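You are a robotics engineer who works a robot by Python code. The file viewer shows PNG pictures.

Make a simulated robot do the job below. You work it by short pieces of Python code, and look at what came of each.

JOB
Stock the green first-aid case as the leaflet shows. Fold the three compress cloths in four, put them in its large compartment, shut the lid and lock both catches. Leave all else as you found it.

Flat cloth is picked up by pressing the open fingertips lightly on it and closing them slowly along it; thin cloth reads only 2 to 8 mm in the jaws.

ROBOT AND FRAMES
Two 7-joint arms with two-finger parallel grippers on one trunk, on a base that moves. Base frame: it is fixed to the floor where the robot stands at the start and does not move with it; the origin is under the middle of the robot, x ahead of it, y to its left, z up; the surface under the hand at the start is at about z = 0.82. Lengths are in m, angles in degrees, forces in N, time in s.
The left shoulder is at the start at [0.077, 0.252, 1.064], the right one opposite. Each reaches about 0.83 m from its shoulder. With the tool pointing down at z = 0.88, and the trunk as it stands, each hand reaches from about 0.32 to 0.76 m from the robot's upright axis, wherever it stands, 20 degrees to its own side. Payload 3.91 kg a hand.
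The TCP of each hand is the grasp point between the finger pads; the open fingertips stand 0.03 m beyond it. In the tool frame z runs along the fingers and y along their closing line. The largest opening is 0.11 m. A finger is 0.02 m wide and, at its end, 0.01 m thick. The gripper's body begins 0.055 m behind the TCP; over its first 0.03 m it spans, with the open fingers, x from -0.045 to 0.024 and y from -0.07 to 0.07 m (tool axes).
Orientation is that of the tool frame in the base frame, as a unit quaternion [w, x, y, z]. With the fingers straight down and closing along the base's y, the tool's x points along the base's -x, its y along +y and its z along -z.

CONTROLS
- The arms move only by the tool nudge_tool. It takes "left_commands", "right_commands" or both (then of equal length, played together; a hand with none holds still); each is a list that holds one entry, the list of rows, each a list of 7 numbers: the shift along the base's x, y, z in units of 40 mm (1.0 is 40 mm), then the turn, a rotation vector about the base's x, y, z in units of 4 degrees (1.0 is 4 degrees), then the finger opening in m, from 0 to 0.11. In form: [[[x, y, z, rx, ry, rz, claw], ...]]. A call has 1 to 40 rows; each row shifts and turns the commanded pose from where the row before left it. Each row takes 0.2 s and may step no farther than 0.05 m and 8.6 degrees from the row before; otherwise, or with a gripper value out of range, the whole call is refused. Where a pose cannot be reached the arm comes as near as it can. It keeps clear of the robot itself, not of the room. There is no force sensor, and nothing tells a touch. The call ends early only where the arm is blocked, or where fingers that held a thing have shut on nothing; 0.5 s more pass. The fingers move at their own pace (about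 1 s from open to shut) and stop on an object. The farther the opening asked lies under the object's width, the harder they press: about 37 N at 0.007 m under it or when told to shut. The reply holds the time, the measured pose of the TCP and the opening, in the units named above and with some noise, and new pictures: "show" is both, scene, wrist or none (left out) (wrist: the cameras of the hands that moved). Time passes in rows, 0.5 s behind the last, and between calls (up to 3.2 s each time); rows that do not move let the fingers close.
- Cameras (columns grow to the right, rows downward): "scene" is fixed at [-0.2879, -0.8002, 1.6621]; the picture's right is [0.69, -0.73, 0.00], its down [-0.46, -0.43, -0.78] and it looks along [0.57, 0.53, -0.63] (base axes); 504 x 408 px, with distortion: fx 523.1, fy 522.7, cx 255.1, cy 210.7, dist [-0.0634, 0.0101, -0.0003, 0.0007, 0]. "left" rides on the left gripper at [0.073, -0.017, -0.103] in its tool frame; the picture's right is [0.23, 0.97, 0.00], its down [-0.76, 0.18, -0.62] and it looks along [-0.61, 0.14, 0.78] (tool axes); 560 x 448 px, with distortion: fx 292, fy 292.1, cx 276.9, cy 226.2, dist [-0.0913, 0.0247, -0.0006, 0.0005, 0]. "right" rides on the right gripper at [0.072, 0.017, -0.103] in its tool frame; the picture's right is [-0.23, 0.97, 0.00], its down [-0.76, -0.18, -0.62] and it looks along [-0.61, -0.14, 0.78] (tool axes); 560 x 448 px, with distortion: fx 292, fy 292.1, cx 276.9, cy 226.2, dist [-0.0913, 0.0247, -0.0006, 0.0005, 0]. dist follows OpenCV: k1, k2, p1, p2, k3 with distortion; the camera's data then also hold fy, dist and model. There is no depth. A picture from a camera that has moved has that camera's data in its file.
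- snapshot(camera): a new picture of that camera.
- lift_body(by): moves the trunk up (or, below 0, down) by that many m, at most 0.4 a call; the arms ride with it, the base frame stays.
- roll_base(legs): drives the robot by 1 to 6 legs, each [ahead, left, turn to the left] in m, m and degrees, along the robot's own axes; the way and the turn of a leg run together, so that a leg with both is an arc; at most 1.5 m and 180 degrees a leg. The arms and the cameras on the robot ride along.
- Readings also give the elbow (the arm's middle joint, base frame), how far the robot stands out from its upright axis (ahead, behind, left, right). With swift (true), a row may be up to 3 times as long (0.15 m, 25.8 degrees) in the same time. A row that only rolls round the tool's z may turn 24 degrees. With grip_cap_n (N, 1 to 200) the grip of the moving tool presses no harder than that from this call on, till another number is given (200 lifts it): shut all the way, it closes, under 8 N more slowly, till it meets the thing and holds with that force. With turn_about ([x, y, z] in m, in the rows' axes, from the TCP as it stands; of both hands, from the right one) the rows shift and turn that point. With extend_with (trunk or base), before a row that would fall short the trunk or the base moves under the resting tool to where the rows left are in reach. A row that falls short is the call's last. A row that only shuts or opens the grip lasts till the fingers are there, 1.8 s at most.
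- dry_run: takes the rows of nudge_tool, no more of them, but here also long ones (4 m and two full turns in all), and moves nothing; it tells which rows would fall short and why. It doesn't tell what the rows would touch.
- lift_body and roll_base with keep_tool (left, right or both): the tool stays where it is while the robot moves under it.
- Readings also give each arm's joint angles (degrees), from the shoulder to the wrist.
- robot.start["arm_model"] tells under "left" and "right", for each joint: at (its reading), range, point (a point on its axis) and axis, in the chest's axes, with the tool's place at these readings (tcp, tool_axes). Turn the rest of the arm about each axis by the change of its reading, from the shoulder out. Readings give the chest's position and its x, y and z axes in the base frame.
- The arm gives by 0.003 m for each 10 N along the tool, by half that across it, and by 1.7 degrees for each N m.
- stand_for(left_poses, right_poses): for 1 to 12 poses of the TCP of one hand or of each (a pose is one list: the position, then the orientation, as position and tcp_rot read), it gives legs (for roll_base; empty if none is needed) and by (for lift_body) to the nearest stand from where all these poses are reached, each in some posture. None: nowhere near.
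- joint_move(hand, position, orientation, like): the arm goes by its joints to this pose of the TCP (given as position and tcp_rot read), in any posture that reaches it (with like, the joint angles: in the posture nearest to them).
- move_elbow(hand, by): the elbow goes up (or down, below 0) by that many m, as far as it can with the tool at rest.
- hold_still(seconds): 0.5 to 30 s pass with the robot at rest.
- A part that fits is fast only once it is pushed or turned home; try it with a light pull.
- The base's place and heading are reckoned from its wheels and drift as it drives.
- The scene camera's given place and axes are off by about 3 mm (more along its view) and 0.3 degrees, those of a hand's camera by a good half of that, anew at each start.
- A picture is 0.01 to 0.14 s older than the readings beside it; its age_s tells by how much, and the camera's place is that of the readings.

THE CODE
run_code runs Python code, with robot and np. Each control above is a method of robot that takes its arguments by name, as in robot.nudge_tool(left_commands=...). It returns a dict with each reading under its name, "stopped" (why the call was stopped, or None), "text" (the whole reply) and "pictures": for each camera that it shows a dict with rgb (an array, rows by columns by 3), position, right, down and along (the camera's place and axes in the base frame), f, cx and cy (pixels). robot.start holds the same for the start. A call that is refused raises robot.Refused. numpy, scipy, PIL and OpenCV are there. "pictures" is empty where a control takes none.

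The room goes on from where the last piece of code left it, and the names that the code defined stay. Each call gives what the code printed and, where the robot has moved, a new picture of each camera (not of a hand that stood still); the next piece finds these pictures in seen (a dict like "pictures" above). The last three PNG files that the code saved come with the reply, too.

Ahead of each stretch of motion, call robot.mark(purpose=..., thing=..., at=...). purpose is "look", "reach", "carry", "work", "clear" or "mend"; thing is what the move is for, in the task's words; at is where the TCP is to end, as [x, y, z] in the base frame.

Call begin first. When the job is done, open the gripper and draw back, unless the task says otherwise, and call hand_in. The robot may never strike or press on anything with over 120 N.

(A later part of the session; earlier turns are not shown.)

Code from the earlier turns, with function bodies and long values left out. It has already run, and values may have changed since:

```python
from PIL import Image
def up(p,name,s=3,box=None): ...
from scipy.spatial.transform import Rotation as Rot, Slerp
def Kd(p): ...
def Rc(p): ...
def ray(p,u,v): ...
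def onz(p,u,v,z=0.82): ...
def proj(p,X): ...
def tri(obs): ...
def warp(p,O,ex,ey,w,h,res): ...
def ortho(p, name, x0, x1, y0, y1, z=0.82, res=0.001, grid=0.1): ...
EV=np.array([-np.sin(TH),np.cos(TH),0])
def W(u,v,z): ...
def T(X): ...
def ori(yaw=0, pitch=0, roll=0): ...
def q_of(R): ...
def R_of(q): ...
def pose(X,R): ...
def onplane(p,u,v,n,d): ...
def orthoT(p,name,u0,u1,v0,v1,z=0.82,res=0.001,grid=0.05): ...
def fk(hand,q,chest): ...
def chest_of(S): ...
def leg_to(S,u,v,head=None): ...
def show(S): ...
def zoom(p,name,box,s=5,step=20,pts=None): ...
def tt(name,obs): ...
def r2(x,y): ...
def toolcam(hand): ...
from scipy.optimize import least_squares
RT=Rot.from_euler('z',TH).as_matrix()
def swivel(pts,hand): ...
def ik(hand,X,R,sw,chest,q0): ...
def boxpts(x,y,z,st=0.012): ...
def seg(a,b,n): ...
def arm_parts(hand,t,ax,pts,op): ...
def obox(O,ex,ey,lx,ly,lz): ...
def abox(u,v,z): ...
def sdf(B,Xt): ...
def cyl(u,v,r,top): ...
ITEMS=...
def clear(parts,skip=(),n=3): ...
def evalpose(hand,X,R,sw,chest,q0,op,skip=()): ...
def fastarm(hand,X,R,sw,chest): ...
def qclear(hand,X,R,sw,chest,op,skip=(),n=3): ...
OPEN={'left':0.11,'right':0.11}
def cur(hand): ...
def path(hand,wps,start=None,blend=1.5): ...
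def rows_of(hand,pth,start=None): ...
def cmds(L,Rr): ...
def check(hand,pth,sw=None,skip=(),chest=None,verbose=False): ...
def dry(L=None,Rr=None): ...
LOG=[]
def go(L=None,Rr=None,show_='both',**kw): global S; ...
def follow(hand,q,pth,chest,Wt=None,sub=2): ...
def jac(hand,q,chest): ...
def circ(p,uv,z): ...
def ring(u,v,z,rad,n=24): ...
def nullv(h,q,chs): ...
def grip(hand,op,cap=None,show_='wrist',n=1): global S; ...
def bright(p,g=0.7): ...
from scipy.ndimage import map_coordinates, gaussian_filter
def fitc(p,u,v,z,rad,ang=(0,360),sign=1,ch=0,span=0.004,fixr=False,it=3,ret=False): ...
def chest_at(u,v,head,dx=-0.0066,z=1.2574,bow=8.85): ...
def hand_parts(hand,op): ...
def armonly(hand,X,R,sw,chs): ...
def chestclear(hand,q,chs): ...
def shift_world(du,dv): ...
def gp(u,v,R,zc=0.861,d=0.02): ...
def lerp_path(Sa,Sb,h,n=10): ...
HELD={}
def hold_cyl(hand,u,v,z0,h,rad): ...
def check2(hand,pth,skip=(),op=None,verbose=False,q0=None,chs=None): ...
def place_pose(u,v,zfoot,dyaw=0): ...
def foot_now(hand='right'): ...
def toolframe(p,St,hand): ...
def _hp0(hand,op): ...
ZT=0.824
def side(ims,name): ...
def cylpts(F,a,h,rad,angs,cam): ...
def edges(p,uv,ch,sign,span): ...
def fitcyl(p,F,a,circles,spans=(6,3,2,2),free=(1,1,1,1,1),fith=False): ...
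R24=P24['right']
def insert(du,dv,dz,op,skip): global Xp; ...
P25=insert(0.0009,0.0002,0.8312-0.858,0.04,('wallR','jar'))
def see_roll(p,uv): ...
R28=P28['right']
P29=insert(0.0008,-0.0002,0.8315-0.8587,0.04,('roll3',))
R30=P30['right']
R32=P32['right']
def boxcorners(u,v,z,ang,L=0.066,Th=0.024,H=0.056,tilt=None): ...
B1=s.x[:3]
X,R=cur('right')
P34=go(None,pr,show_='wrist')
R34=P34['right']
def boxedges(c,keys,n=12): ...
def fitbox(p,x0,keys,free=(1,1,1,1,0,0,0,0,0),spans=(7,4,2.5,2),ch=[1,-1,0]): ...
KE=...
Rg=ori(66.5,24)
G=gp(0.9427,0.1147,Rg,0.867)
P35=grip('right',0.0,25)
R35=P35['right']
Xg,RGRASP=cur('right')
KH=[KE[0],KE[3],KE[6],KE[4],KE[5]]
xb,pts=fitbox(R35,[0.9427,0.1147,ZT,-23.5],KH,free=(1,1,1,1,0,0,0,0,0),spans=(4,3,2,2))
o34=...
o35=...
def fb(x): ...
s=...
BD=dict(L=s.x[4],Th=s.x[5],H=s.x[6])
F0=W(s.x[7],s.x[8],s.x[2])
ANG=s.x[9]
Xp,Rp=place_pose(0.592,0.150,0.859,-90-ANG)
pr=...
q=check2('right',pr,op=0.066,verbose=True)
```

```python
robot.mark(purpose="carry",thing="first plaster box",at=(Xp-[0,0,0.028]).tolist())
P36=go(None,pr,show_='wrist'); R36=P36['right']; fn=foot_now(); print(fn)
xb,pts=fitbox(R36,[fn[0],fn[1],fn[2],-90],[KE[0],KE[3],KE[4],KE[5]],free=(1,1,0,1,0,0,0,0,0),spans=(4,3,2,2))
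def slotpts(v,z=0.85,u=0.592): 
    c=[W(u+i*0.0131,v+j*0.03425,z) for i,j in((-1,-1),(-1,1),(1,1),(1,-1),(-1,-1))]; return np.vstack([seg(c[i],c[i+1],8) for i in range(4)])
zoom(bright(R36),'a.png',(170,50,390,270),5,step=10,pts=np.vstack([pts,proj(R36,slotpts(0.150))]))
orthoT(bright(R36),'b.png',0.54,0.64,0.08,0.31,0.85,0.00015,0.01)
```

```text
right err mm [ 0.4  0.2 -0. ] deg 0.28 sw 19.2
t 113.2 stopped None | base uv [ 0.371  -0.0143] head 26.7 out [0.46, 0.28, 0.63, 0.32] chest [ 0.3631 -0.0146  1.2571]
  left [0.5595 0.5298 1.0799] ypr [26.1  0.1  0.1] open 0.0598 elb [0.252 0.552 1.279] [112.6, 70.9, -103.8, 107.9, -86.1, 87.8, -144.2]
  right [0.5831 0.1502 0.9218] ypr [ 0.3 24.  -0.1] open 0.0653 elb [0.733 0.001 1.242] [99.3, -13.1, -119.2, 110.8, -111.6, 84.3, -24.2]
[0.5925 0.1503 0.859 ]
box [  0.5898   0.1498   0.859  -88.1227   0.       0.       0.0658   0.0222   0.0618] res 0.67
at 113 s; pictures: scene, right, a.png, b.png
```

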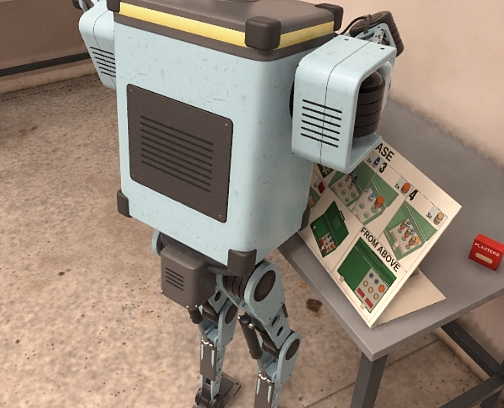

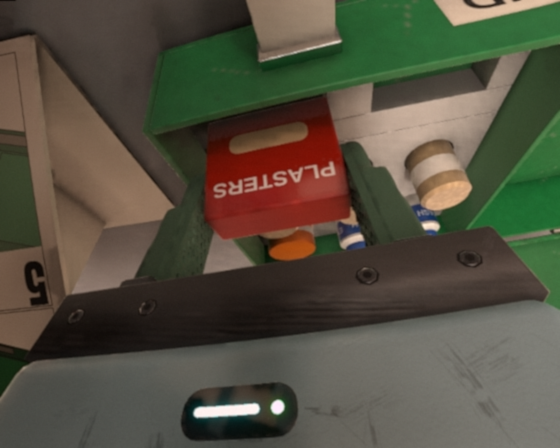

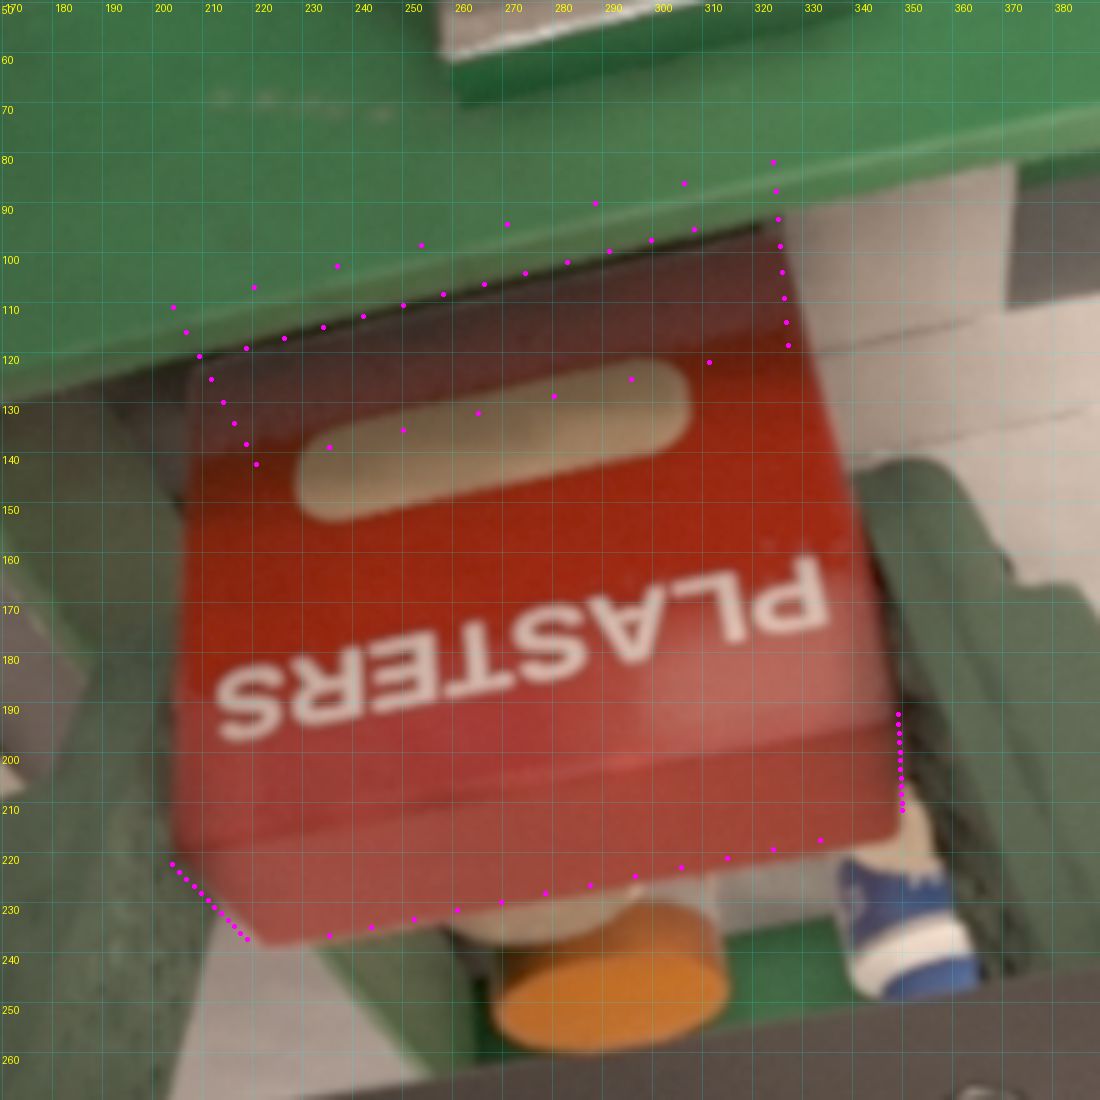

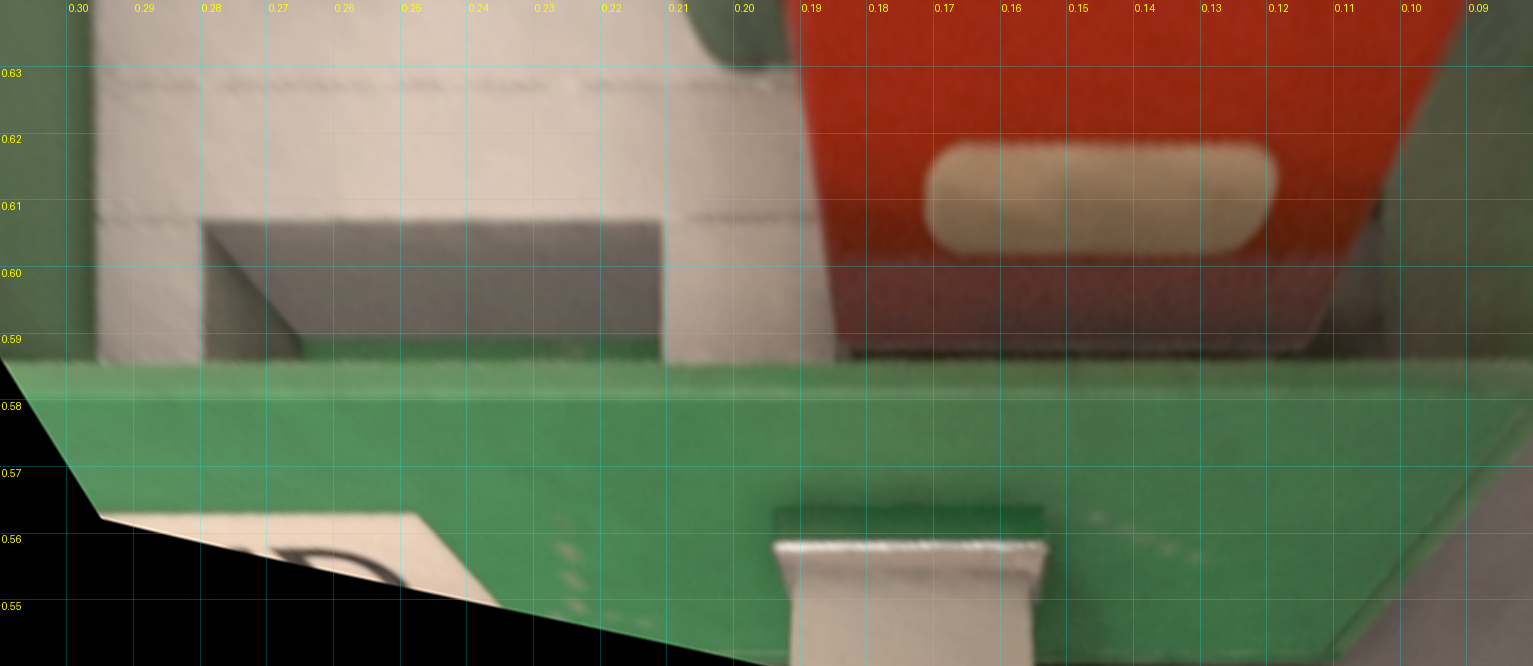

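```python
P37=insert(-0.0003,-0.0003,0.8322-0.859,0.071,('wallR','wallF','catchR'))
zoom(bright(P37['right']),'a.png',(140,50,440,280),4,step=10)
```

```text
right rows 5 end sw 19 limit margins [ 71.   9.  25.  33.  50.  31. 148.] min clear [((0.042, 'fing', 'roll2'), 1), ((0.042, 'fing', 'roll2'), 2), ((0.042, 'fing', 'roll2'), 3)]
right err mm [-0.   0.3 10. ] deg 0.49 sw 15.0
t 114.6 stopped None | base uv [ 0.3712 -0.0144] head 26.6 out [0.46, 0.28, 0.62, 0.32] chest [ 0.3623 -0.0159  1.2575]
  left [0.5591 0.529  1.0792] ypr [26.1  0.   0.1] open 0.0598 elb [0.252 0.552 1.28 ] [112.3, 70.8, -104.0, 107.7, -86.2, 87.7, -144.3]
  right [0.5828 0.1502 0.905 ] ypr [ 0.1 24.4  0. ] open 0.0656 elb [ 0.733 -0.003  1.215] [94.3, -12.3, -119.4, 108.9, -115.6, 86.8, -25.2]
at 115 s; pictures: scene, right, a.png
```

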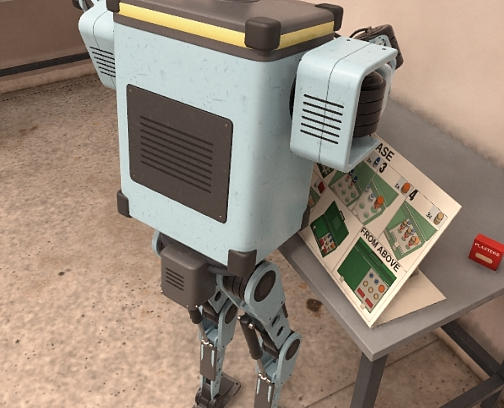

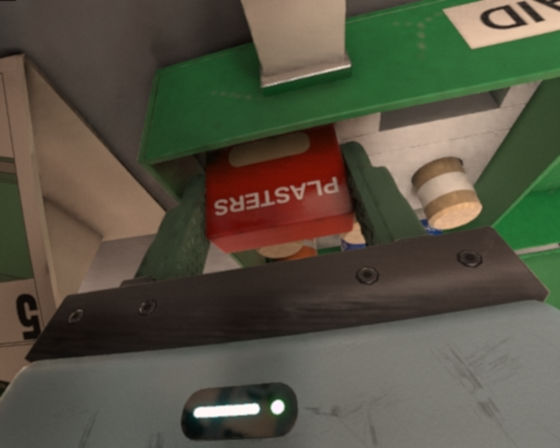

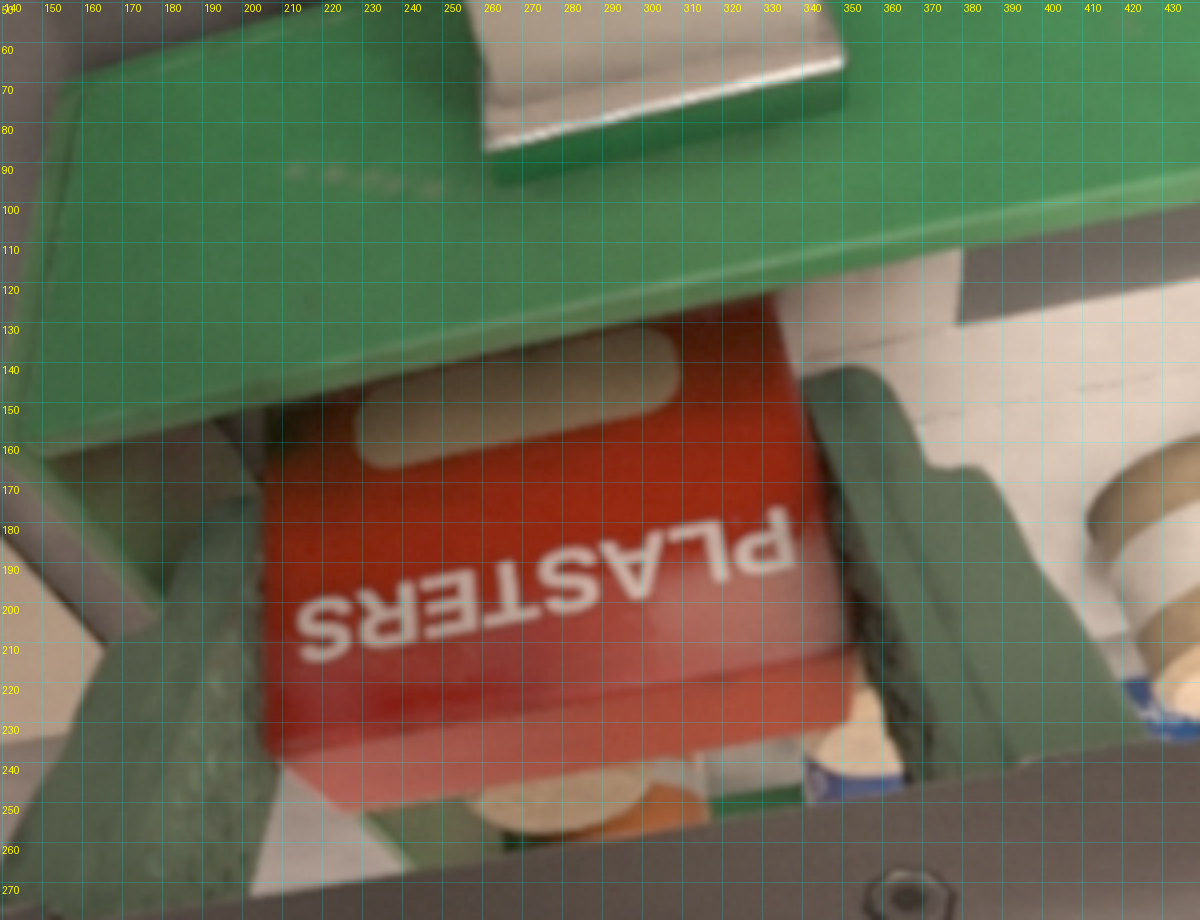

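```python
R37=P37['right']
def facewarp(p,x,res=0.0002,m=0.004):
    c=boxcorners(x[0],x[1],x[2],x[3],tilt=x[4:6],**BD); O=c[(-1,-1,1)]; ex=(c[(1,-1,1)]-O)/BD['L']; ey=(c[(-1,-1,0)]-O)/BD['H']
    return warp(p,O-m*ex-m*ey,ex,ey,BD['L']+2*m,BD['H']+2*m,res)
REF=facewarp(R35,[*T(F0),ANG,0,0])
def fitface(p,x0,rows=(35,235)):
    def nrm(a):
        a=a.astype(float); g=a[...,1]/(a[...,0]+5); return gaussian_filter(g,2)
    A=nrm(REF)[rows[0]:rows[1],35:-35]; A=(A-A.mean())/A.std(); x0=np.array(x0,float); sc=np.array([1e-3,1e-3,1e-3,1,1,1])
    def f(d):
        B=nrm(facewarp(p,x0+d*sc))[rows[0]:rows[1],35:-35]; B=(B-B.mean())/B.std(); return (A-B)[::2,::2].ravel()
    def J(d): return np.stack([(f(d+0.15*e)-f(d-0.15*e))/0.3 for e in np.eye(6)],1)
    s=least_squares(f,np.zeros(6),jac=J,max_nfev=40); x=x0+s.x*sc; print('face',x,'rms',round(float(np.sqrt(np.mean(s.fun**2))),3)); return x
x36=fitface(R36,[0.5925,0.1503,0.859,-90,0,0])
x37=fitface(R37,[0.593,0.1503,0.850,-90,0,0],rows=(35,215))
side([Image.fromarray(REF),Image.fromarray(facewarp(R36,x36)),Image.fromarray(facewarp(R37,x37))],'a.png')
orthoT(bright(R37),'b.png',0.54,0.64,0.08,0.31,0.8515,0.00015,0.01)
```

```text
face [  0.5914   0.1504   0.8588 -90.2047  -0.3502   0.2692] rms 0.303
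face [  0.5892   0.1506   0.8494 -89.3816  -4.6772   0.5682] rms 0.436
at 115 s; pictures: a.png, b.png
```

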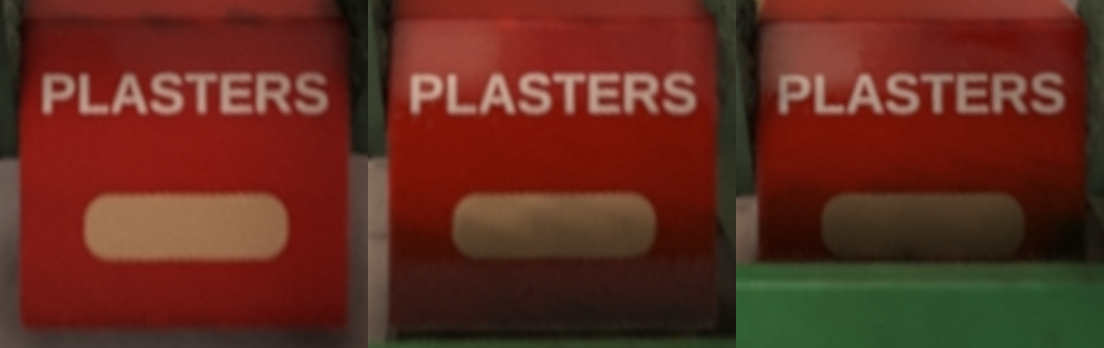

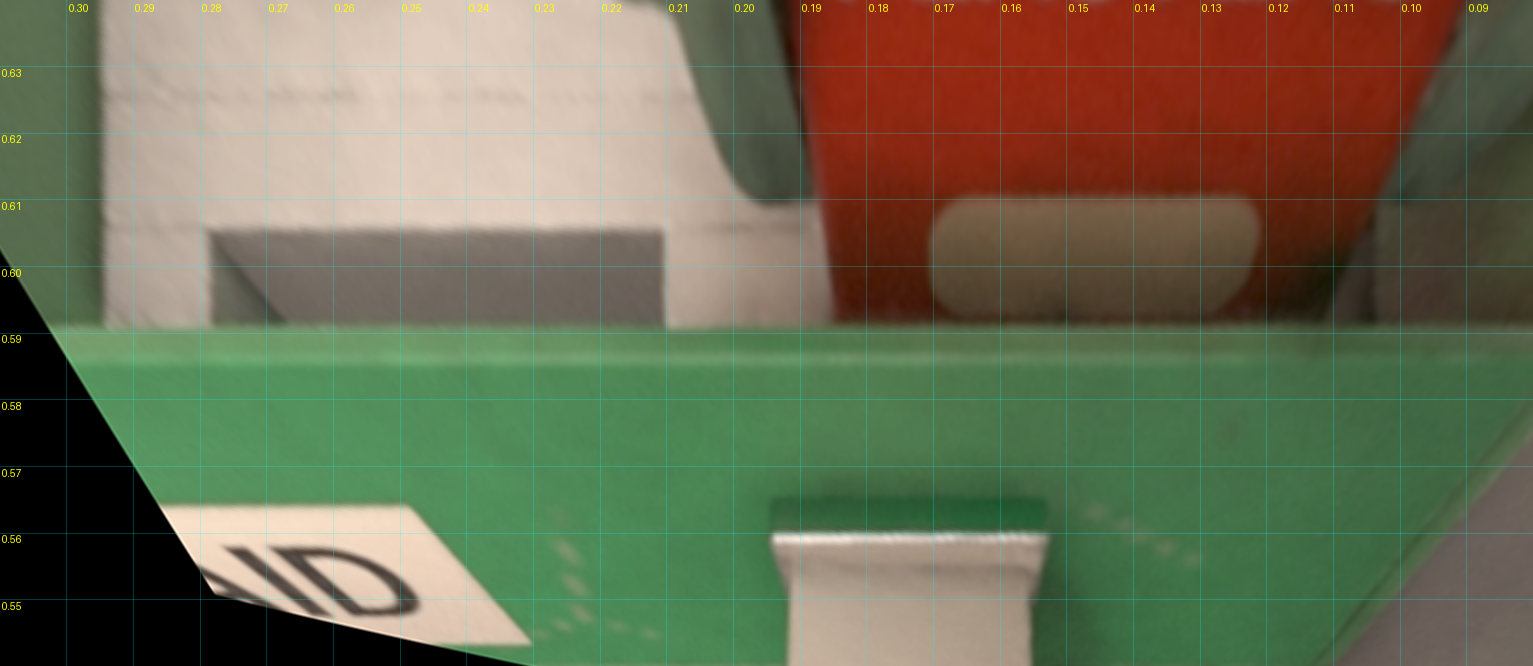

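```python
X,R=cur('right'); FOOT=R.inv().apply(W(*x37[:3])-X)
R2_=Rot.from_rotvec(-np.radians(2.5)*EV)*R
Xn=W(0.5928,0.150,0.857)-R2_.apply(FOOT); print(T(Xn),T(X))
robot.mark(purpose="mend",thing="first plaster box",at=(Xn-[0,0,0.025]).tolist())
Rc_=R_of(P36 and LOG[-2]['right_tcp_rot'])
pr=path('right',[(X+[0,0,0.004],R,0,0.008),(Xn,R2_,0,0.008)],start=(Xp,Rc_),blend=1)
S=robot.nudge_tool(right_commands=[rows_of('right',pr,start=(Xp,Rc_))],show='wrist'); show(S); LOG.append(S); R38=S['pictures']['right']; fn=foot_now(); print(fn)
x38=fitface(R38,[*fn,-89.6,-2.2,0.3],rows=(35,260))
zoom(bright(R38),'a.png',(170,50,420,270),5,step=10,pts=proj(R38,np.array(list(boxcorners(*x38[:4],tilt=x38[4:6],**BD).values()))))
orthoT(bright(R38),'b.png',0.54,0.64,0.08,0.31,0.8515,0.00015,0.01)
```

```text
[0.584  0.1497 0.9122] [0.5828 0.1502 0.905 ]
t 115.6 stopped None | base uv [ 0.371  -0.0143] head 26.7 out [0.46, 0.28, 0.63, 0.32] chest [ 0.3626 -0.0145  1.2572]
  left [0.559  0.5301 1.0804] ypr [26.1  0.1  0.1] open 0.0598 elb [0.251 0.552 1.28 ] [112.6, 70.9, -103.8, 107.9, -86.1, 87.8, -144.2]
  right [0.5837 0.1501 0.9131] ypr [ 0.3 27.  -0.4] open 0.0653 elb [0.729 0.002 1.222] [95.6, -13.5, -119.4, 109.5, -115.1, 89.0, -24.0]
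[0.5926 0.1501 0.8579]
face [  0.5932   0.1496   0.8585 -90.0731  -1.4875  -0.2905] rms 0.299
at 116 s; pictures: scene, right, a.png, b.png
```

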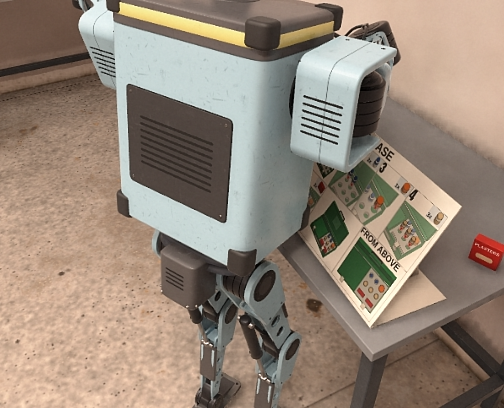

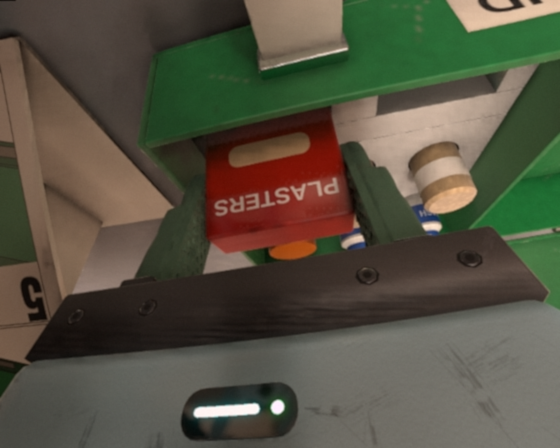

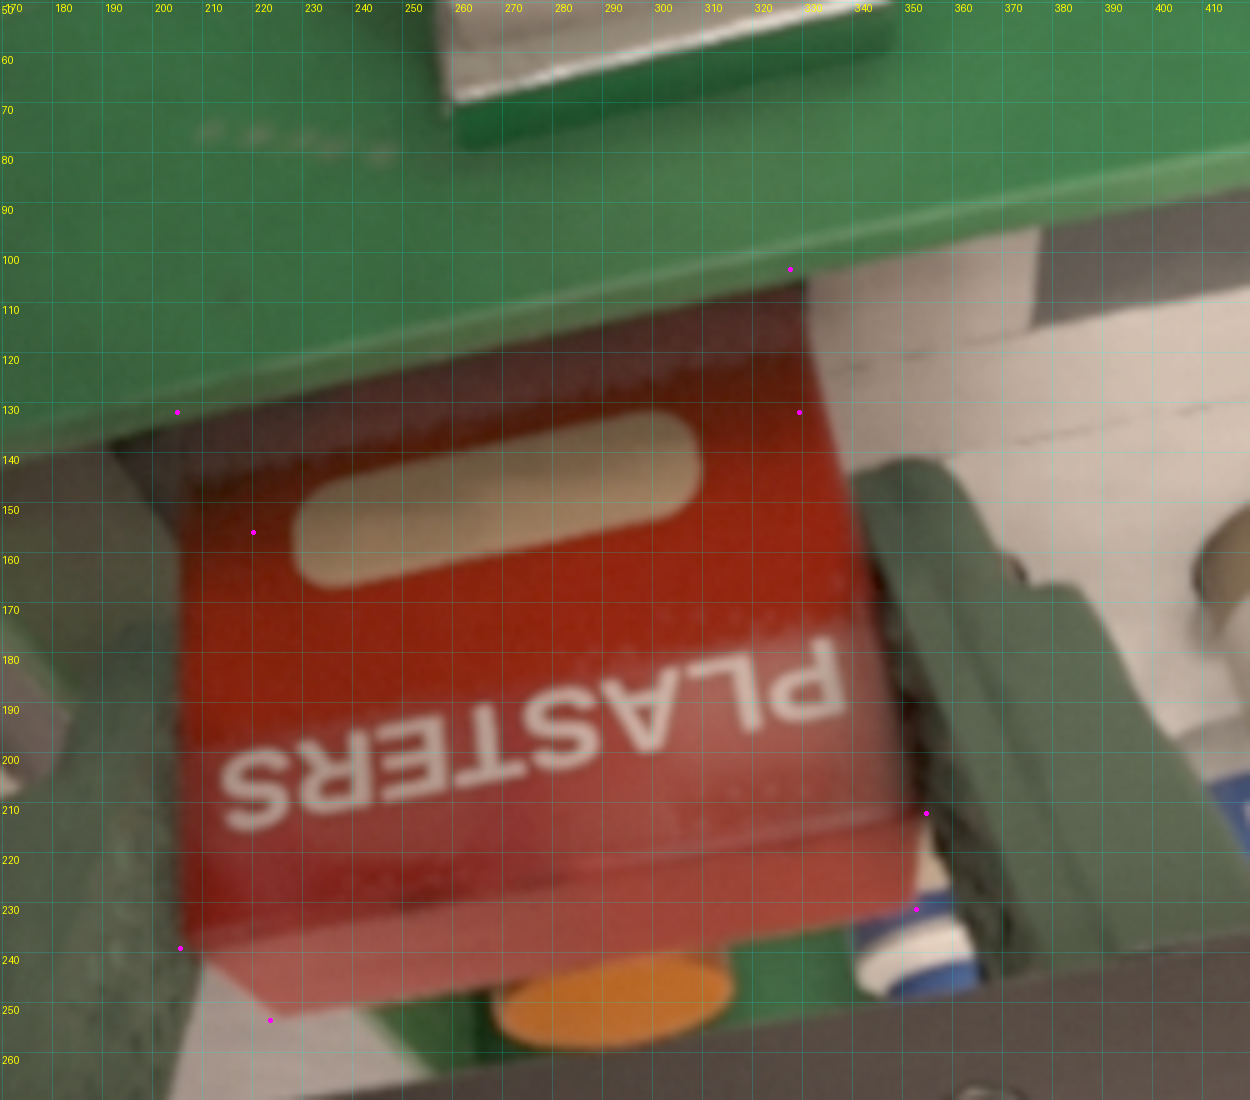

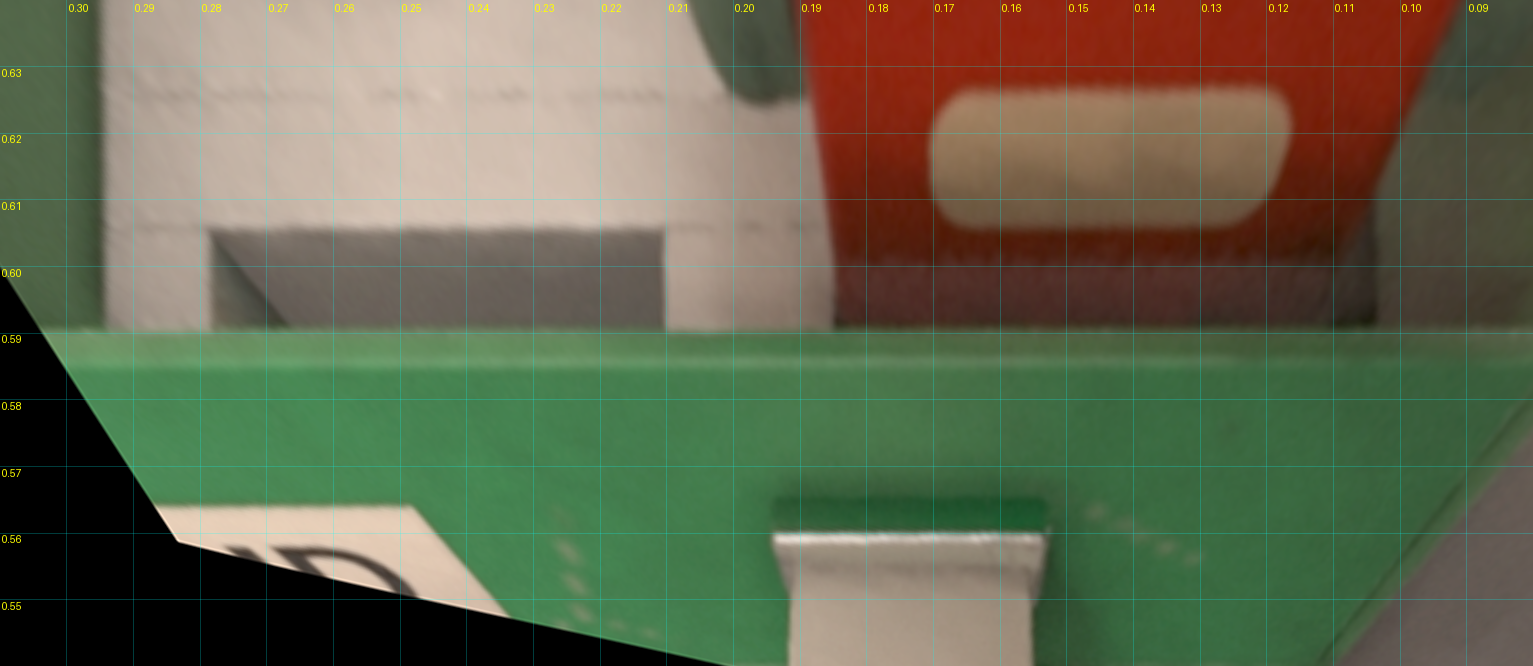

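```python
X,R=cur('right'); Xn=X+W(0.0,-0.0006,-0.013)
P39=go(None,path('right',[(X+W(0,-0.0006,-0.002),R,0,0.004),(Xn,R,0,0.004)],blend=1),show_='wrist'); fn=foot_now(); print(fn)
x39=fitface(P39['right'],[fn[0]+0.0006,fn[1]-0.0005,fn[2]+0.0006,-90,-1.5,-0.3],rows=(35,215))
```

```text
right err mm [-0.5  0.5  4.3] deg 0.93 sw 12.1
t 117.1 stopped None | base uv [ 0.3711 -0.0143] head 26.7 out [0.46, 0.28, 0.63, 0.32] chest [ 0.3622 -0.0146  1.2573]
  left [0.559  0.5303 1.0792] ypr [26.1  0.   0.1] open 0.0598 elb [0.252 0.552 1.279] [112.4, 70.8, -103.9, 107.8, -86.1, 87.8, -144.2]
  right [0.5832 0.1501 0.9044] ypr [ 0.5 27.6 -1.1] open 0.0653 elb [ 0.73  -0.002  1.201] [91.7, -12.8, -118.6, 108.0, -117.6, 92.2, -25.7]
[0.5926 0.1494 0.8493]
face [  0.5927   0.1492   0.8499 -89.8277  -1.6781  -0.8501] rms 0.386
at 117 s; pictures: scene, right
```

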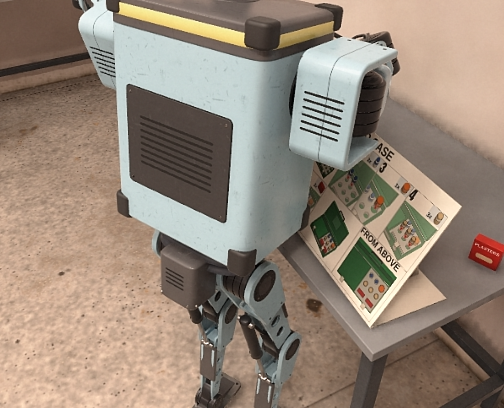

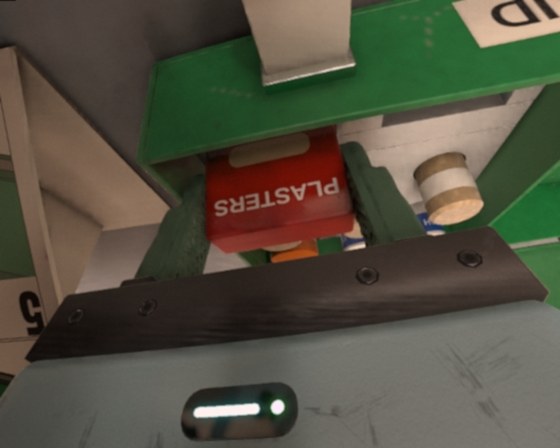

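```python
def go_from(h,start,wps,blend=1,show_='wrist',**kw):
    global S
    p=path(h,wps,start=start,blend=blend)
    S=robot.nudge_tool(**{h+'_commands':[rows_of(h,p,start=start)]},show=show_,**kw); OPEN[h]=p[-1][2]; X,R=cur(h)
    print(h,'err mm',(T(X-p[-1][0])*1000).round(1),'deg',round(np.degrees((R*p[-1][1].inv()).magnitude()),2))
    if S['stopped']: print(S['text'])
    show(S); LOG.append(S); return S['pictures']
Rcmd=R; Xc=Xn
X2=Xc+W(-0.0009,0.0014,0)
P40=go_from('right',(Xc,Rcmd),[(Xc+[0,0,0.007],Rcmd,0,0.005),(X2+[0,0,0.007],Rcmd,0,0.005,1.5),(X2,Rcmd,0,0.003)])
fn=foot_now(); print(fn)
x40=fitface(P40['right'],[fn[0]+0.0006,fn[1]-0.0005,fn[2]+0.0006,-90,-1.5,-0.3],rows=(35,200))
```

```text
right err mm [-0.1 -0.5  4.7] deg 0.44
t 118.5 stopped None | base uv [ 0.3711 -0.0144] head 26.6 out [0.46, 0.28, 0.63, 0.32] chest [ 0.3623 -0.0157  1.2573]
  left [0.5592 0.5293 1.0804] ypr [26.1  0.1  0.1] open 0.0598 elb [0.252 0.552 1.28 ] [112.5, 70.9, -103.9, 107.8, -86.1, 87.8, -144.2]
  right [0.5827 0.1504 0.9048] ypr [-0.  27.1  0.1] open 0.0653 elb [ 0.731 -0.004  1.201] [91.7, -12.4, -118.5, 108.6, -118.4, 91.5, -25.1]
[0.5916 0.1508 0.8496]
face [  0.5916   0.1507   0.8501 -89.3092  -2.1619   0.5657] rms 0.43
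at 119 s; pictures: scene
```

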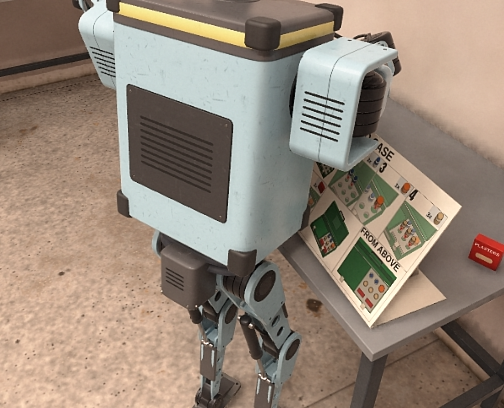

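```python
def edge_uv(p,z,axis,val,rng,ch=[1,1,1],span=0.002,n=15):
    im=gaussian_filter(p['rgb'].astype(float)@np.array(ch,float),0.6); ts=np.linspace(*rng,n); ss=np.linspace(val-span,val+span,161); E=[]
    for t in ts:
        Q=np.c_[ss,np.full(161,t),np.full(161,z)] if axis=='u' else np.c_[np.full(161,t),ss,np.full(161,z)]
        uv=proj(p,Q@RT.T); g=np.abs(np.gradient(map_coordinates(im,[uv[:,1],uv[:,0]],order=3,prefilter=False))); E.append(ss[np.argmax(g)])
    k=np.polyfit(ts-np.mean(ts),E,1); return round(k[1],4),round(float(np.degrees(k[0])),2),round(float(np.std(E-np.polyval(k,ts-np.mean(ts)))*1000),2)
for nm,p in(('R24',R24),('R25',P25['right']),('R28',R28),('R29',P29['right']),('R32',R32)):
    z=0.8505; print(nm,'front',edge_uv(p,z,'u',0.5792,(0.14,0.172)),'rear',edge_uv(p,z,'u',0.6052,(0.125,0.172)),'right',edge_uv(p,z,'v',0.116,(0.583,0.602)),'left',edge_uv(p,z,'v',0.184,(0.583,0.602)),'L-right',edge_uv(p,z,'v',0.210,(0.592,0.602)))
R40=P40['right']
for nm,p,zt in(('R36',R36,0.9205),('R38',R38,0.9195),('R39',P39['right'],0.911),('R40',R40,0.911)):
    z=0.8515; print(nm,'Lslot rear',edge_uv(p,z,'u',0.6053,(0.215,0.265)),'right',edge_uv(p,z,'v',0.210,(0.595,0.603)),'left',edge_uv(p,z,'v',0.2785,(0.594,0.602)),'wall',edge_uv(p,0.885,'u',0.5555,(0.12,0.26),span=0.003,ch=[-1,1,0]),'box top far',edge_uv(p,zt,'u',0.605,(0.122,0.178),span=0.004,ch=[1,-1,0]))
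zoom(bright(R40),'a.png',(170,90,420,280),6,step=10)
```

```text
R24 front (np.float64(0.5795), -0.71, 0.4) rear (np.float64(0.6057), -0.26, 0.11) right (np.float64(0.1165), 0.78, 0.19) left (np.float64(0.182), 0.0, 0.0) L-right (np.float64(0.208), 0.0, 0.0)
R25 front (np.float64(0.5791), -0.35, 0.15) rear (np.float64(0.6056), 0.09, 0.08) right (np.float64(0.1166), 1.38, 0.16) left (np.float64(0.185), 0.08, 0.03) L-right (np.float64(0.208), 0.0, 0.0)
R28 front (np.float64(0.5799), 0.33, 0.17) rear (np.float64(0.6059), -0.14, 0.07) right (np.float64(0.1164), 0.48, 0.14) left (np.float64(0.1847), 0.25, 0.04) L-right (np.float64(0.2104), 0.77, 0.03)
R29 front (np.float64(0.5799), -0.51, 0.37) rear (np.float64(0.6058), -0.16, 0.06) right (np.float64(0.1165), 1.14, 0.11) left (np.float64(0.1848), -0.09, 0.04) L-right (np.float64(0.2106), 0.28, 0.02)
R32 front (np.float64(0.5786), -0.22, 0.12) rear (np.float64(0.6048), 0.08, 0.12) right (np.float64(0.1168), -1.19, 0.4) left (np.float64(0.1845), -0.02, 0.06) L-right (np.float64(0.2105), 1.24, 0.04)
R36 Lslot rear (np.float64(0.6056), -0.07, 0.08) right (np.float64(0.2102), -0.29, 0.03) left (np.float64(0.2783), 0.39, 0.05) wall (np.float64(0.5571), -0.16, 0.15) box top far (np.float64(0.6034), 0.27, 0.22)
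R38 Lslot rear (np.float64(0.6058), 0.05, 0.11) right (np.float64(0.2104), 2.05, 0.05) left (np.float64(0.2785), 0.67, 0.07) wall (np.float64(0.5578), -0.02, 0.13) box top far (np.float64(0.6073), -0.8, 0.83)
R39 Lslot rear (np.float64(0.606), -0.03, 0.07) right (np.float64(0.2105), 2.22, 0.09) left (np.float64(0.2788), 4.23, 0.17) wall (np.float64(0.558), -0.34, 0.46) box top far (np.float64(0.6073), -3.05, 0.54)
R40 Lslot rear (np.float64(0.6059), 0.11, 0.09) right (np.float64(0.2103), 1.06, 0.04) left (np.float64(0.2785), 4.58, 0.27) wall (np.float64(0.5577), -0.8, 1.21) box top far (np.float64(0.6066), -0.44, 0.37)
at 119 s; pictures: a.png
```

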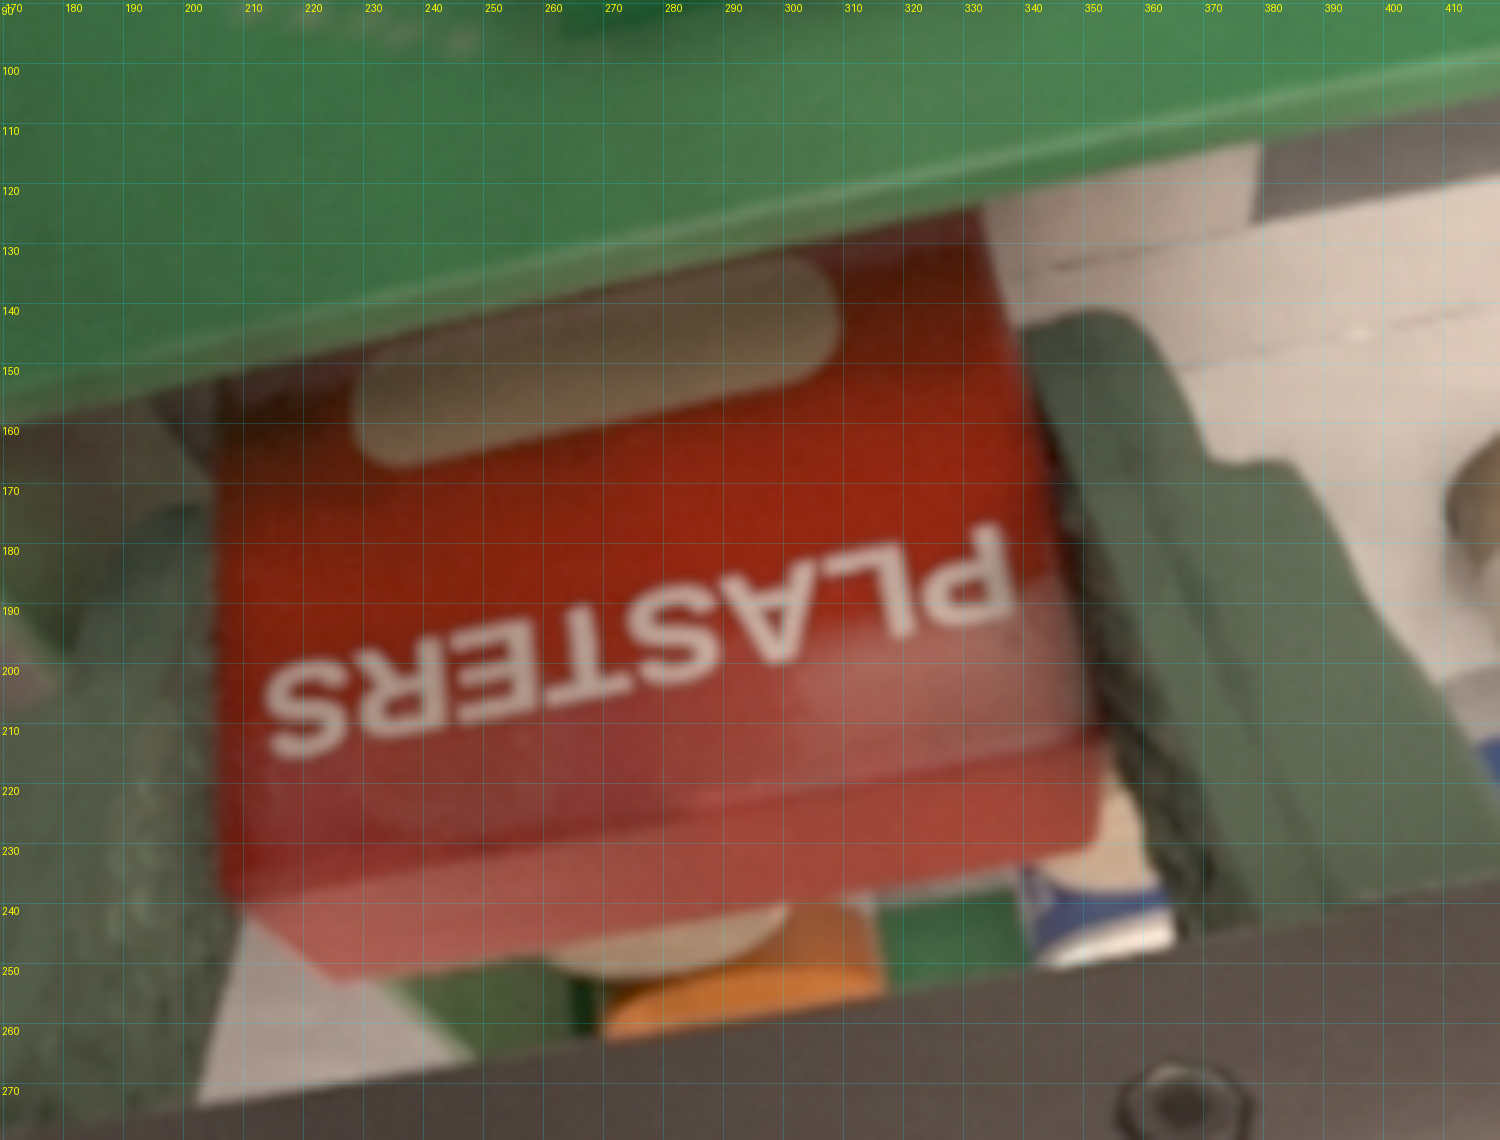

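```python
Xc=X2; X2=Xc+W(0.0022,-0.0005,0)
P41=go_from('right',(Xc,Rcmd),[(Xc+[0,0,0.007],Rcmd,0,0.005),(X2+[0,0,0.007],Rcmd,0,0.005,1.5),(X2,Rcmd,0,0.003)])
fn=foot_now(); print(fn)
x41=fitface(P41['right'],[fn[0],fn[1],fn[2]+0.0005,-89.6,-2,0.],rows=(35,180))
```

```text
right err mm [ 0.6  0.  -0.3] deg 0.16
t 120.2 stopped None | base uv [ 0.371  -0.0143] head 26.7 out [0.46, 0.28, 0.63, 0.32] chest [ 0.3629 -0.0146  1.2572]
  left [0.5594 0.5299 1.0801] ypr [26.1  0.1  0.1] open 0.0598 elb [0.252 0.552 1.28 ] [112.5, 70.9, -103.8, 107.9, -86.1, 87.8, -144.2]
  right [0.5856 0.1504 0.8998] ypr [ 0.2 26.9 -0.3] open 0.0653 elb [ 0.733 -0.005  1.199] [91.5, -12.2, -119.1, 108.1, -118.6, 90.9, -25.6]
[0.5943 0.1505 0.8445]
face [  0.5999   0.1491   0.8459 -90.6144   4.2511  -0.9349] rms 0.359
at 120 s; pictures: scene, right
```

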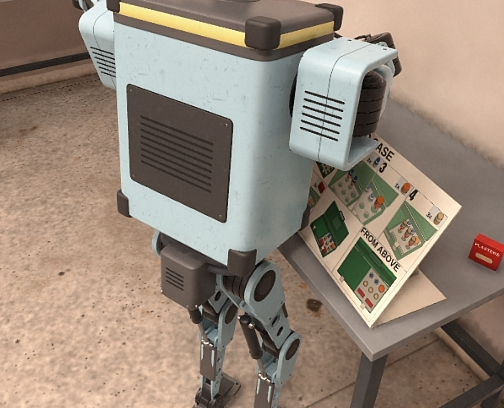

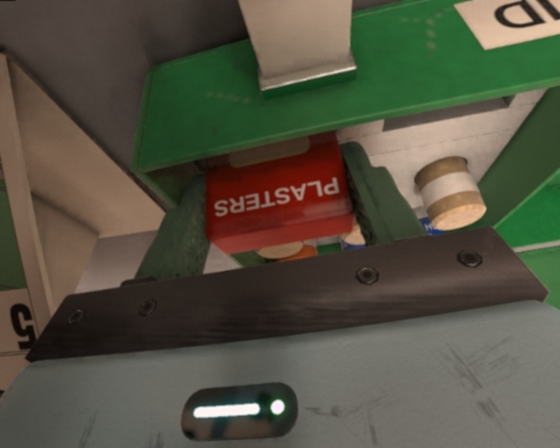

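```python
robot.mark(purpose="carry",thing="first plaster box",at=(X2+W(-0.0004,0,-0.0125)).tolist())
Xc=X2; X2=Xc+W(-0.0004,0,-0.0125)
go_from('right',(Xc,Rcmd),[(X2,Rcmd,0,0.005)],show_='none')
robot.mark(purpose="clear",thing="first plaster box",at=(X2+[0,0,0.08]).tolist())
P42=grip('right',0.070); HELD.clear()
zoom(bright(P42['right']),'a.png',(120,90,440,280),4,step=10)
zoom(bright(R30),'b.png',(350,100,470,230),7,step=10)
```

```text
right err mm [0.6 0.1 5.8] deg 0.57
t 121.3 stopped None | base uv [ 0.3711 -0.0143] head 26.7 out [0.46, 0.28, 0.63, 0.32] chest [ 0.3626 -0.0148  1.2574]
  left [0.5593 0.5299 1.0792] ypr [26.1  0.   0.1] open 0.0598 elb [0.252 0.552 1.28 ] [112.4, 70.8, -103.9, 107.7, -86.1, 87.7, -144.2]
  right [0.5852 0.1505 0.8934] ypr [ 0.8 27.1 -0.9] open 0.0653 elb [ 0.73  -0.003  1.195] [90.8, -12.6, -119.8, 107.1, -118.9, 90.6, -26.1]
t 122.0 stopped None | base uv [ 0.3711 -0.0144] head 26.7 out [0.46, 0.28, 0.63, 0.32] chest [ 0.3626 -0.015   1.2572]
  left [0.5592 0.5295 1.0796] ypr [26.1  0.   0.1] open 0.0598 elb [0.252 0.552 1.279] [112.5, 70.9, -103.9, 107.8, -86.1, 87.8, -144.2]
  right [0.5849 0.151  0.8929] ypr [ 0.9 26.8 -1.6] open 0.0702 elb [ 0.729 -0.003  1.194] [90.7, -12.8, -119.6, 106.5, -118.1, 90.6, -26.7]
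at 122 s; pictures: scene, right, a.png, b.png
```

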